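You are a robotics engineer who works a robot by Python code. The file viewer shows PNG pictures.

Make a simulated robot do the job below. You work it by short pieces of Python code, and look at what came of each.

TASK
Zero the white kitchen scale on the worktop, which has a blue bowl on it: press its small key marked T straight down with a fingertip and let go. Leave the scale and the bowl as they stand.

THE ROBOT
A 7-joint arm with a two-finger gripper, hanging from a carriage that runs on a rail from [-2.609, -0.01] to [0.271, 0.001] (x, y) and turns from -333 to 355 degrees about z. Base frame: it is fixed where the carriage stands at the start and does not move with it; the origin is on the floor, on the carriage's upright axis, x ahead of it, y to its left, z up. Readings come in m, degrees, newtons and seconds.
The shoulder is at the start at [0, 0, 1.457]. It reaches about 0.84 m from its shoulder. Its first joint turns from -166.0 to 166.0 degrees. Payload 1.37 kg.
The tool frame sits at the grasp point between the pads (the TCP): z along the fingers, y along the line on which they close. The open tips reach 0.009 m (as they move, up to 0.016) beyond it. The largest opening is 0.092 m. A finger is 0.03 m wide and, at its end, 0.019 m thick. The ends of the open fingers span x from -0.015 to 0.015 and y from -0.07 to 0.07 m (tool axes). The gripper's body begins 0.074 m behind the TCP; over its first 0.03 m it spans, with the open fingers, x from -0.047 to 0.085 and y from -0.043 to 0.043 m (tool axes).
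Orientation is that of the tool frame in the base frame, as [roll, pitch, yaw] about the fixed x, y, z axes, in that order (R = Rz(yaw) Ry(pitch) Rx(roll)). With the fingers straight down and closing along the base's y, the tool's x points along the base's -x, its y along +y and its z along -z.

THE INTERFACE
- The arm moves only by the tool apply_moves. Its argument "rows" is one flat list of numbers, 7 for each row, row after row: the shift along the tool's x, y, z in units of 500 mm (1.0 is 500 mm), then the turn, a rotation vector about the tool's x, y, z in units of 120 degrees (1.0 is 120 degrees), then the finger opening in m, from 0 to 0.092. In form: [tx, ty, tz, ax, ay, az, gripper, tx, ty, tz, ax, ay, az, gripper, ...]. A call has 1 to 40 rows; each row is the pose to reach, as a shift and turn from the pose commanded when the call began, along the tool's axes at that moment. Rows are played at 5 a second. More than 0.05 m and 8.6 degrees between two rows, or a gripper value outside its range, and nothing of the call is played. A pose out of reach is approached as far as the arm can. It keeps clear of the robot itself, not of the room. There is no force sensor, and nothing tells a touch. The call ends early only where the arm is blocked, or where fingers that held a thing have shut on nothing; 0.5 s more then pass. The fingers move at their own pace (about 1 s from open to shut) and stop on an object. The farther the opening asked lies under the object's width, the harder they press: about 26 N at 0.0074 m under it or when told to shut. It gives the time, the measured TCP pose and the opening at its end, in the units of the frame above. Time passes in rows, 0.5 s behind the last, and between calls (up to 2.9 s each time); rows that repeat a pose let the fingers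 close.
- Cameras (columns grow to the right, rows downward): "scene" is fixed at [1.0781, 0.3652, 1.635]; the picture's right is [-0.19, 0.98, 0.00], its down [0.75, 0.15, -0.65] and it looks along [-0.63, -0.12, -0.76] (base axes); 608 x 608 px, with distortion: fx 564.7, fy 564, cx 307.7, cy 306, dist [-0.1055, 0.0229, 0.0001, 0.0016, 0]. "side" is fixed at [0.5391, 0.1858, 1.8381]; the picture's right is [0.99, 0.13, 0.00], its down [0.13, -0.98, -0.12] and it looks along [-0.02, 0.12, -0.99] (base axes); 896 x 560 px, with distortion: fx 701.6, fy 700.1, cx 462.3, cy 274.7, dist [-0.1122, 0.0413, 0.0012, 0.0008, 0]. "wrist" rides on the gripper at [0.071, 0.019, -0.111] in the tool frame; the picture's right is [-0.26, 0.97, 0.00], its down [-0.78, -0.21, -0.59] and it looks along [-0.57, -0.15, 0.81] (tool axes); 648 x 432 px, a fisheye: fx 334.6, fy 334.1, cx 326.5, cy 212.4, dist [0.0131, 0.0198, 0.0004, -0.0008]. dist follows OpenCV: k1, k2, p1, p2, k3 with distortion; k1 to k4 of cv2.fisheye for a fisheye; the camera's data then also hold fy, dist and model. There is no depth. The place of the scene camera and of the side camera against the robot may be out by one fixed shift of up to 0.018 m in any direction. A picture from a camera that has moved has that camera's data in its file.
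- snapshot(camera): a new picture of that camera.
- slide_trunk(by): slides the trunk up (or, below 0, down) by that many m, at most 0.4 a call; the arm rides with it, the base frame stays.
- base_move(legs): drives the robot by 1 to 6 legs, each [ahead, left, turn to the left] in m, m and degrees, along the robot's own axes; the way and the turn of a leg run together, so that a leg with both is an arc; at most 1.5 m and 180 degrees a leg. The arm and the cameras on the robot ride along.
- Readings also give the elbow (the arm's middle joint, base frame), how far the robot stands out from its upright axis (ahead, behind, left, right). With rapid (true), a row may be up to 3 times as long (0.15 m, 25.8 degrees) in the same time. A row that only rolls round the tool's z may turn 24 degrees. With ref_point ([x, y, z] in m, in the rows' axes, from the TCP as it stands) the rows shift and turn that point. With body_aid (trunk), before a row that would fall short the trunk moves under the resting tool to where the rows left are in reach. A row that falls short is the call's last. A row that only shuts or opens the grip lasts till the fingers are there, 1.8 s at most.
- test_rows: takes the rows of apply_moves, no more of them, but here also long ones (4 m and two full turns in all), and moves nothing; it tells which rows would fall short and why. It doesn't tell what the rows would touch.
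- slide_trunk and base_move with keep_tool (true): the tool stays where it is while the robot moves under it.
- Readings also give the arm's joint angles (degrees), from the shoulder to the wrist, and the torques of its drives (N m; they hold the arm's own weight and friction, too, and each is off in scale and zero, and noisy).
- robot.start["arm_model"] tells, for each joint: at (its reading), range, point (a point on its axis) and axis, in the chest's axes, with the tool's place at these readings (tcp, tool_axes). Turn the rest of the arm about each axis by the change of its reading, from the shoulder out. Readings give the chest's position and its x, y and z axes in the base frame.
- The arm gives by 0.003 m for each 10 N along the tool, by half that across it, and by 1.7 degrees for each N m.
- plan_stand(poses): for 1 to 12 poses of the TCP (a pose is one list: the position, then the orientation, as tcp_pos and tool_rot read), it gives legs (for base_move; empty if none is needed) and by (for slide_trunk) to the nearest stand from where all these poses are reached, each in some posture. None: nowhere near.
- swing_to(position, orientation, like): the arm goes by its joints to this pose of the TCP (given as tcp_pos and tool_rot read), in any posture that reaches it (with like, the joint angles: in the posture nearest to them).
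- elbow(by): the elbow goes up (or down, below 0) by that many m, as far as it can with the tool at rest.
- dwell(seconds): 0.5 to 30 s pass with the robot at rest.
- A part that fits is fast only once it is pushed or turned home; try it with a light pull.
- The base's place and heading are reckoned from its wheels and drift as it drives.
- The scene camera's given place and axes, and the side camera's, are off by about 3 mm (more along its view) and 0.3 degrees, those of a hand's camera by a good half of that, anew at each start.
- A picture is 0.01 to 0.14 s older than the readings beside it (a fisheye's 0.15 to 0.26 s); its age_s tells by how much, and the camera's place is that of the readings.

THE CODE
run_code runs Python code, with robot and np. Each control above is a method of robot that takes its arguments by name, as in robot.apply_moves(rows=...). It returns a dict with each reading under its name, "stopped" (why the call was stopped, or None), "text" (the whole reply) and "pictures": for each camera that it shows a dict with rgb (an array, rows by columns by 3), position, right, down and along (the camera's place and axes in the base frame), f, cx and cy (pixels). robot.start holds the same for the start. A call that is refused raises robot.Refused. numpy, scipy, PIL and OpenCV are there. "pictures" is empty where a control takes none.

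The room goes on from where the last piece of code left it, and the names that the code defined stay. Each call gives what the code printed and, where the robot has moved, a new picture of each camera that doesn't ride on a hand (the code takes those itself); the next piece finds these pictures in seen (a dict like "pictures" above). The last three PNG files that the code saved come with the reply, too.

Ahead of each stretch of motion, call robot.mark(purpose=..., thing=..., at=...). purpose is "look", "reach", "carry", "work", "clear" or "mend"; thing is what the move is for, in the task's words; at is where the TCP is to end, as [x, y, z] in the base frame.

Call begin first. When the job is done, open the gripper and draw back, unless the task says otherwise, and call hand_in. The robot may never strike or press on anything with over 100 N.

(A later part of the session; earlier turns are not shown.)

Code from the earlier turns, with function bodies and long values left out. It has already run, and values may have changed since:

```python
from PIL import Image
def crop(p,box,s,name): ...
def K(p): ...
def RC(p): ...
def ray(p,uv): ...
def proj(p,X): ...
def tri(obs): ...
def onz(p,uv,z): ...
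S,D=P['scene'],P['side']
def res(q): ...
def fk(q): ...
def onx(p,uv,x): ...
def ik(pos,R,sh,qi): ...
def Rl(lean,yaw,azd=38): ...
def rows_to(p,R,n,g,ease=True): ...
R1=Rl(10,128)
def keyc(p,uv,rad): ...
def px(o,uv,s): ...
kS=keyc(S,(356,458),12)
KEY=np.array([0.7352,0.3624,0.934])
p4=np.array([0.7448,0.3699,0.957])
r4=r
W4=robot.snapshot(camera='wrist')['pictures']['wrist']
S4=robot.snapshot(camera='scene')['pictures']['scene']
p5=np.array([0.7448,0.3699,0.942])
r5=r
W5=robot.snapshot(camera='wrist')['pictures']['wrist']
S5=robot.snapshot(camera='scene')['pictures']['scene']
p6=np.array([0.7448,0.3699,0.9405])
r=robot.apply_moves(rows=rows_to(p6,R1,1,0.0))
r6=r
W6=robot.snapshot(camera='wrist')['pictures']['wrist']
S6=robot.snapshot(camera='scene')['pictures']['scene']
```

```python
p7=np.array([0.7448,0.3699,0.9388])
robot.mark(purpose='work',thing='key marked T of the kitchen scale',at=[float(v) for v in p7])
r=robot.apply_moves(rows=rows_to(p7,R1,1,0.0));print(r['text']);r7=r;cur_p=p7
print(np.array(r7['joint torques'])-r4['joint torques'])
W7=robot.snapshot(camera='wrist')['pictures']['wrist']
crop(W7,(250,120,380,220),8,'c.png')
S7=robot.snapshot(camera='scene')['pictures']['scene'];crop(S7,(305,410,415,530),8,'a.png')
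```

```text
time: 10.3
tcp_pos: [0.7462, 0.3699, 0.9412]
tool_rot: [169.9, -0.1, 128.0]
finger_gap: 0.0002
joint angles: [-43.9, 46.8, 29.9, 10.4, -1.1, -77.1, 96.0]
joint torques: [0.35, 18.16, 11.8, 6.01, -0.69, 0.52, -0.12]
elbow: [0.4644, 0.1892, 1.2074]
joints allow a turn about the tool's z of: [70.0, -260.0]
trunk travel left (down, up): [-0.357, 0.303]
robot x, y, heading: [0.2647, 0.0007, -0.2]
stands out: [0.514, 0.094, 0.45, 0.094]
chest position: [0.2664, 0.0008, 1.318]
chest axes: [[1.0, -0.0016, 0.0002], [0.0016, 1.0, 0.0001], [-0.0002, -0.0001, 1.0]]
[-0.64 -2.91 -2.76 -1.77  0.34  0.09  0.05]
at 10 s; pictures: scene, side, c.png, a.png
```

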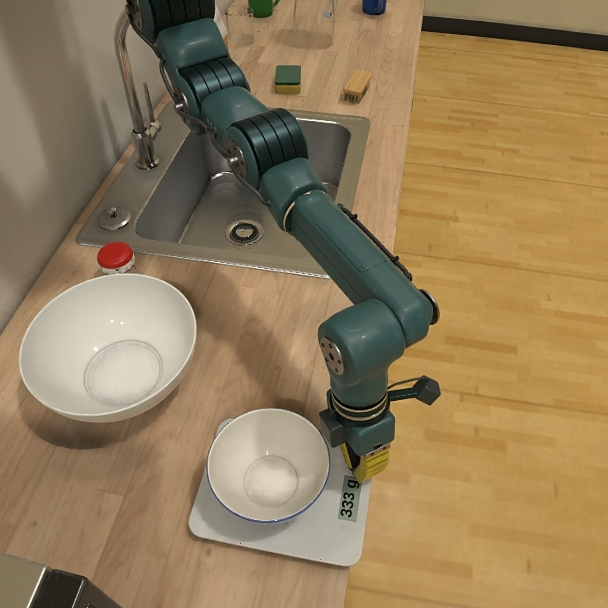

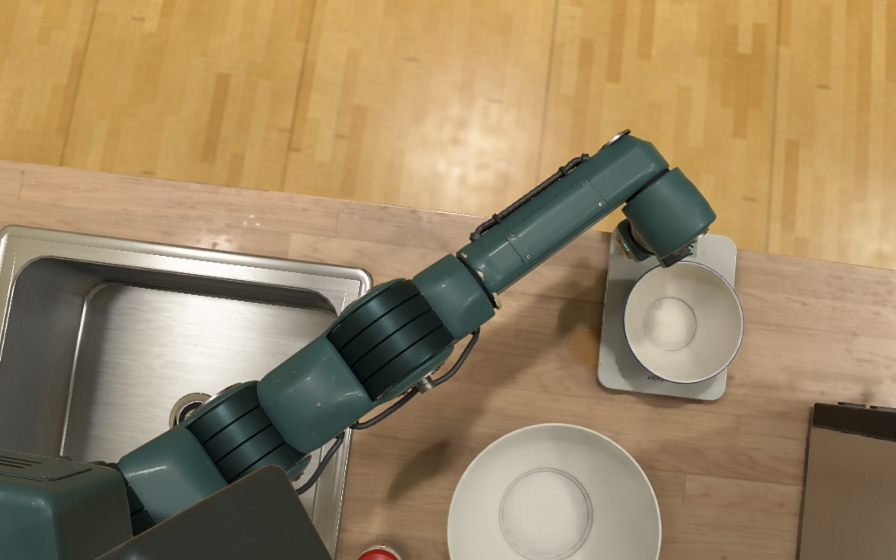

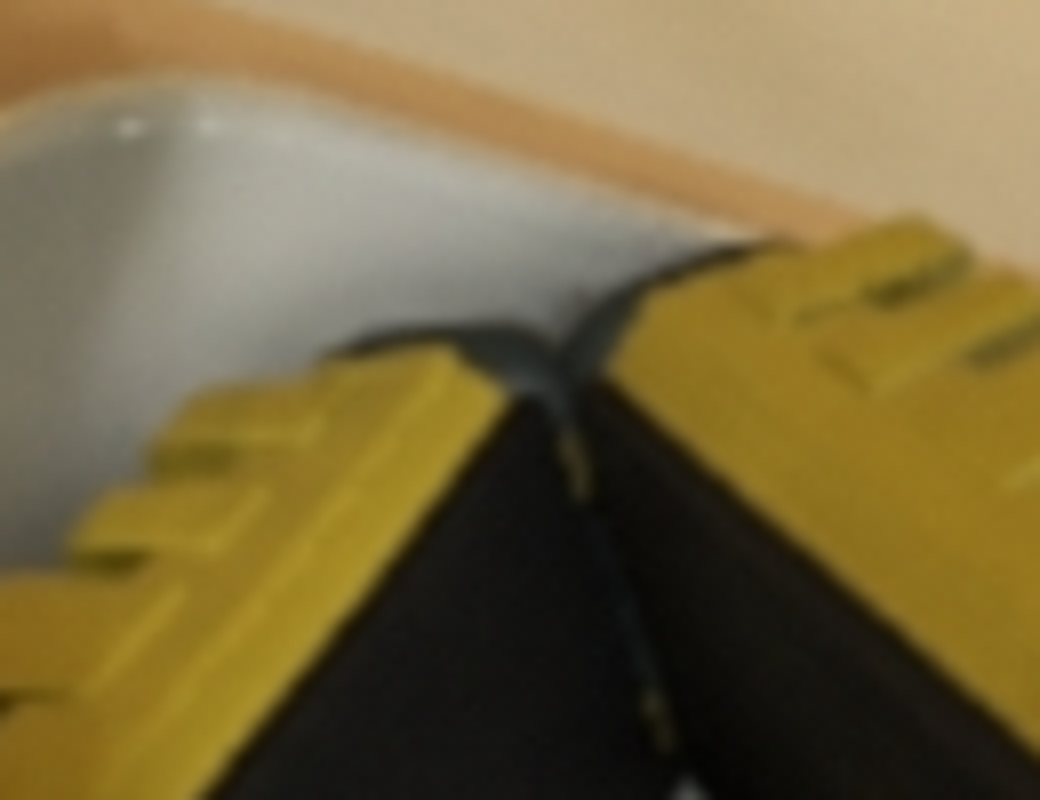

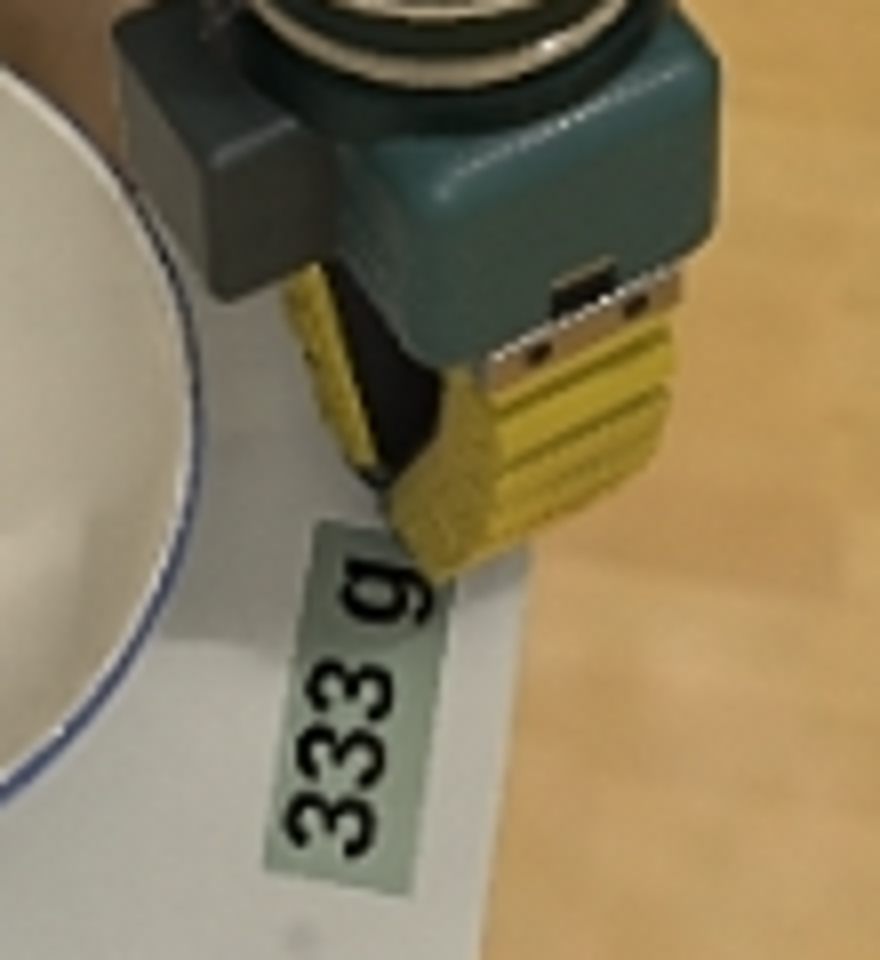

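```python
p8=np.array([0.7448,0.3699,0.99])
robot.mark(purpose='clear',thing='key marked T of the kitchen scale',at=[float(v) for v in p8])
r=robot.apply_moves(rows=rows_to(p8,R1,5,0.0));print(r['text']);r8=r;cur_p=p8
print(np.array(r8['joint torques'])-r4['joint torques'])
W8=robot.snapshot(camera='wrist')['pictures']['wrist']
crop(W8,(250,120,380,220),8,'c.png')
S8=robot.snapshot(camera='scene')['pictures']['scene'];crop(S8,(305,410,415,530),8,'a.png')
```

```text
time: 11.8
tcp_pos: [0.7463, 0.3701, 0.9894]
tool_rot: [169.9, -0.1, 128.0]
finger_gap: 0.0002
joint angles: [-43.9, 44.8, 37.7, 11.6, -1.0, -84.0, 95.9]
joint torques: [0.97, 21.65, 13.92, 7.06, -1.01, 0.35, -0.2]
elbow: [0.4634, 0.1863, 1.2241]
joints allow a turn about the tool's z of: [70.0, -260.0]
trunk travel left (down, up): [-0.357, 0.303]
robot x, y, heading: [0.2648, 0.0007, -0.2]
stands out: [0.514, 0.094, 0.45, 0.094]
chest position: [0.2662, 0.0007, 1.3179]
chest axes: [[1.0, -0.0016, 0.0], [0.0016, 1.0, 0.0], [0.0, 0.0, 1.0]]
[-0.02  0.58 -0.64 -0.72  0.02 -0.08 -0.03]
at 12 s; pictures: scene, side, c.png, a.png
```

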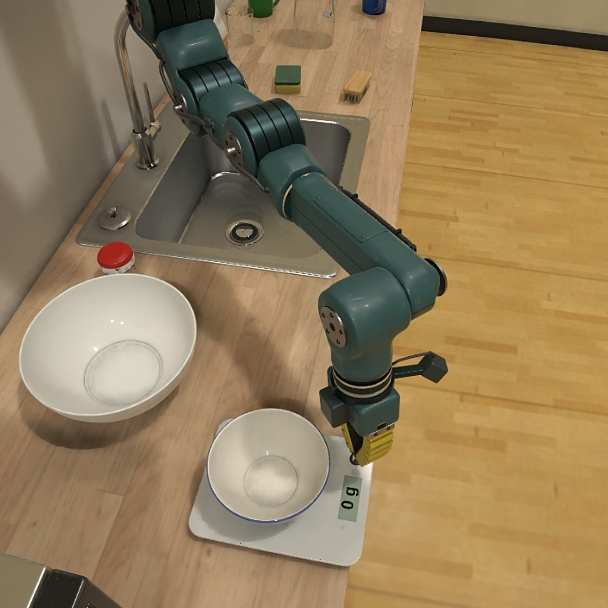

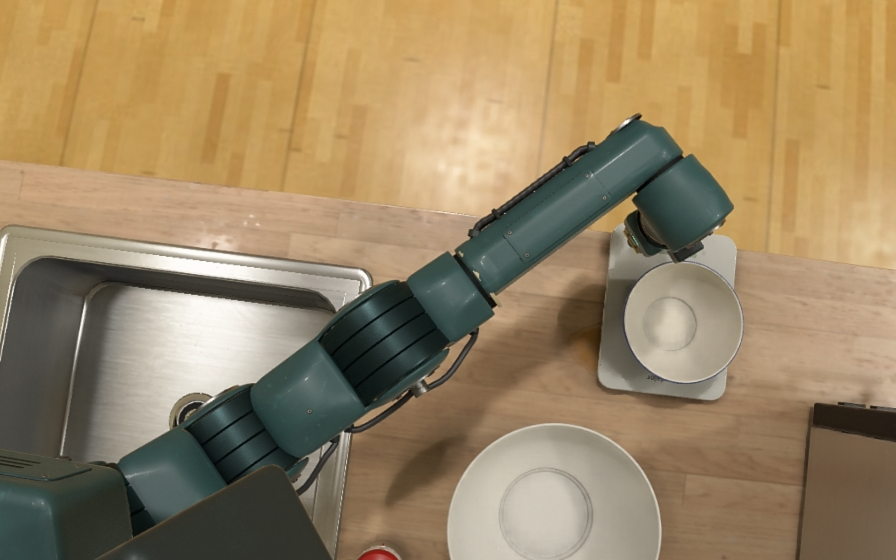

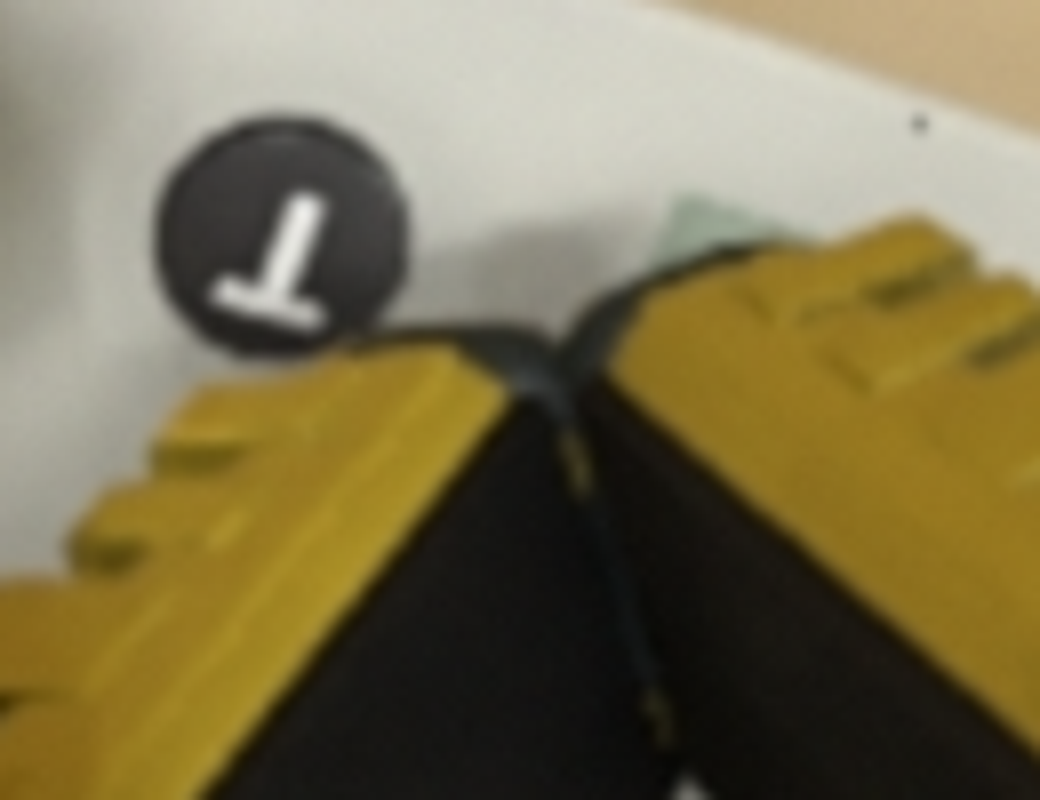

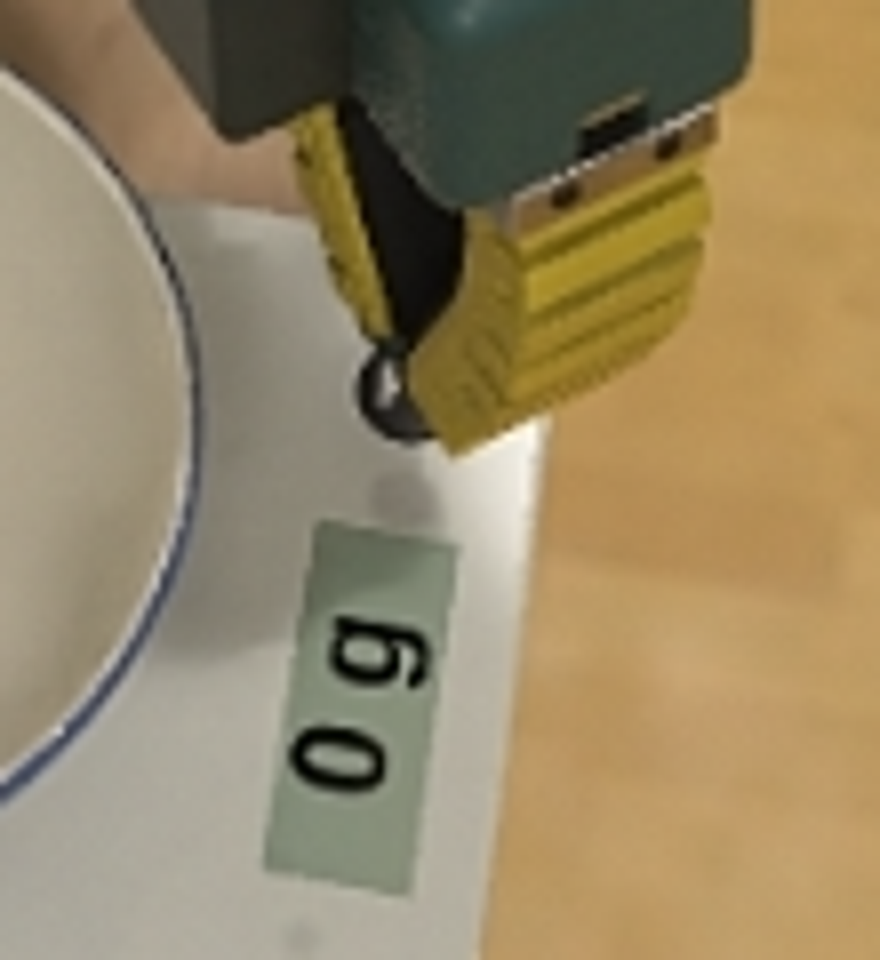

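```python
p9=np.array([0.70,0.385,1.12])
robot.mark(purpose='clear',thing='kitchen scale',at=[float(v) for v in p9])
rows=rows_to(p9,R1,8,0.092)
for i in range(3): rows[7*i+6]=0.0
t=robot.test_rows(rows=rows);print(t['text'])
if 'every row is in reach' in t['text']:
    r=robot.apply_moves(rows=rows);print(r['text']);cur_p=p9
S9=robot.snapshot(camera='scene')['pictures']['scene']
Image.fromarray(np.hstack([S['rgb'][390:590,170:400],S9['rgb'][390:590,170:400]])).resize((1380,600),Image.BICUBIC).save('a.png')
print(kS[0],keyc(S9,(356,458),12)[0])
```

```text
every row is in reach
time: 13.8
tcp_pos: [0.7011, 0.3838, 1.1194]
tool_rot: [170.1, 0.0, 127.9]
finger_gap: 0.0916
joint angles: [-48.3, 42.4, 53.2, 17.9, -1.8, -103.7, 99.7]
joint torques: [0.94, 20.18, 14.06, 6.73, -0.96, 0.29, -0.24]
elbow: [0.4376, 0.1941, 1.2513]
joints allow a turn about the tool's z of: [70.0, -270.0]
trunk travel left (down, up): [-0.357, 0.303]
robot x, y, heading: [0.2648, 0.0008, -0.2]
stands out: [0.497, 0.094, 0.464, 0.094]
chest position: [0.2662, 0.0007, 1.3179]
chest axes: [[1.0, -0.0016, 0.0], [0.0016, 1.0, 0.0], [0.0, 0.0, 1.0]]
[355.6575 458.547 ] [355.6339 458.5665]
at 14 s; pictures: scene, side, a.png
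```

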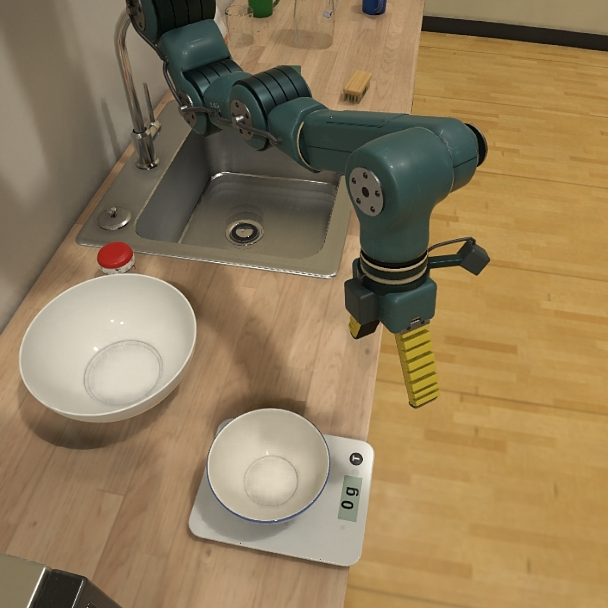

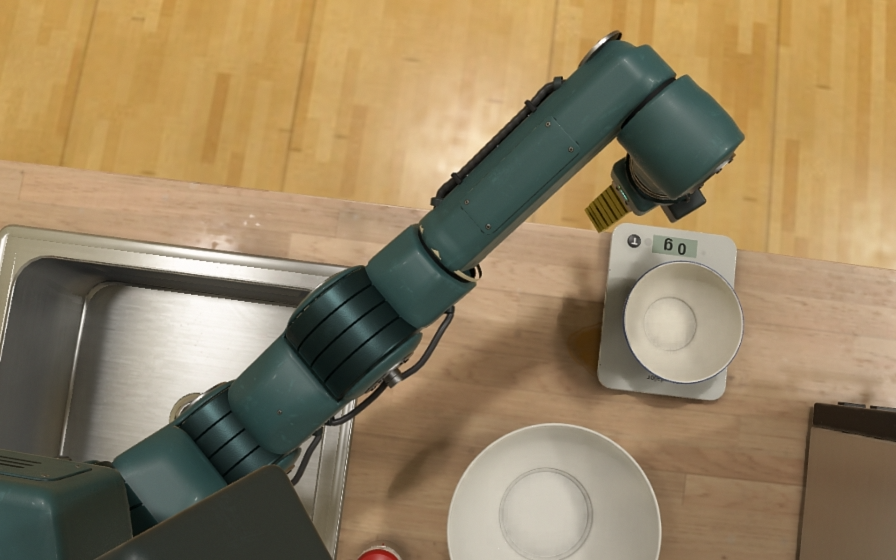

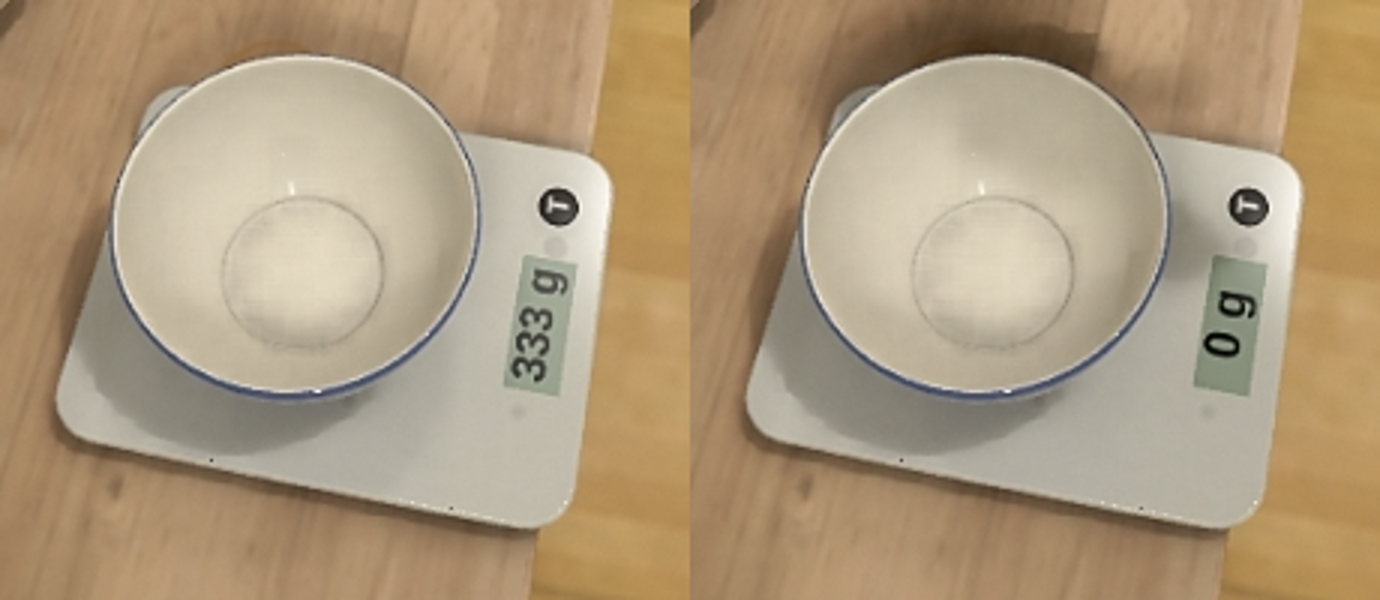

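Request:
hand_in()

```text
Handed in.
```

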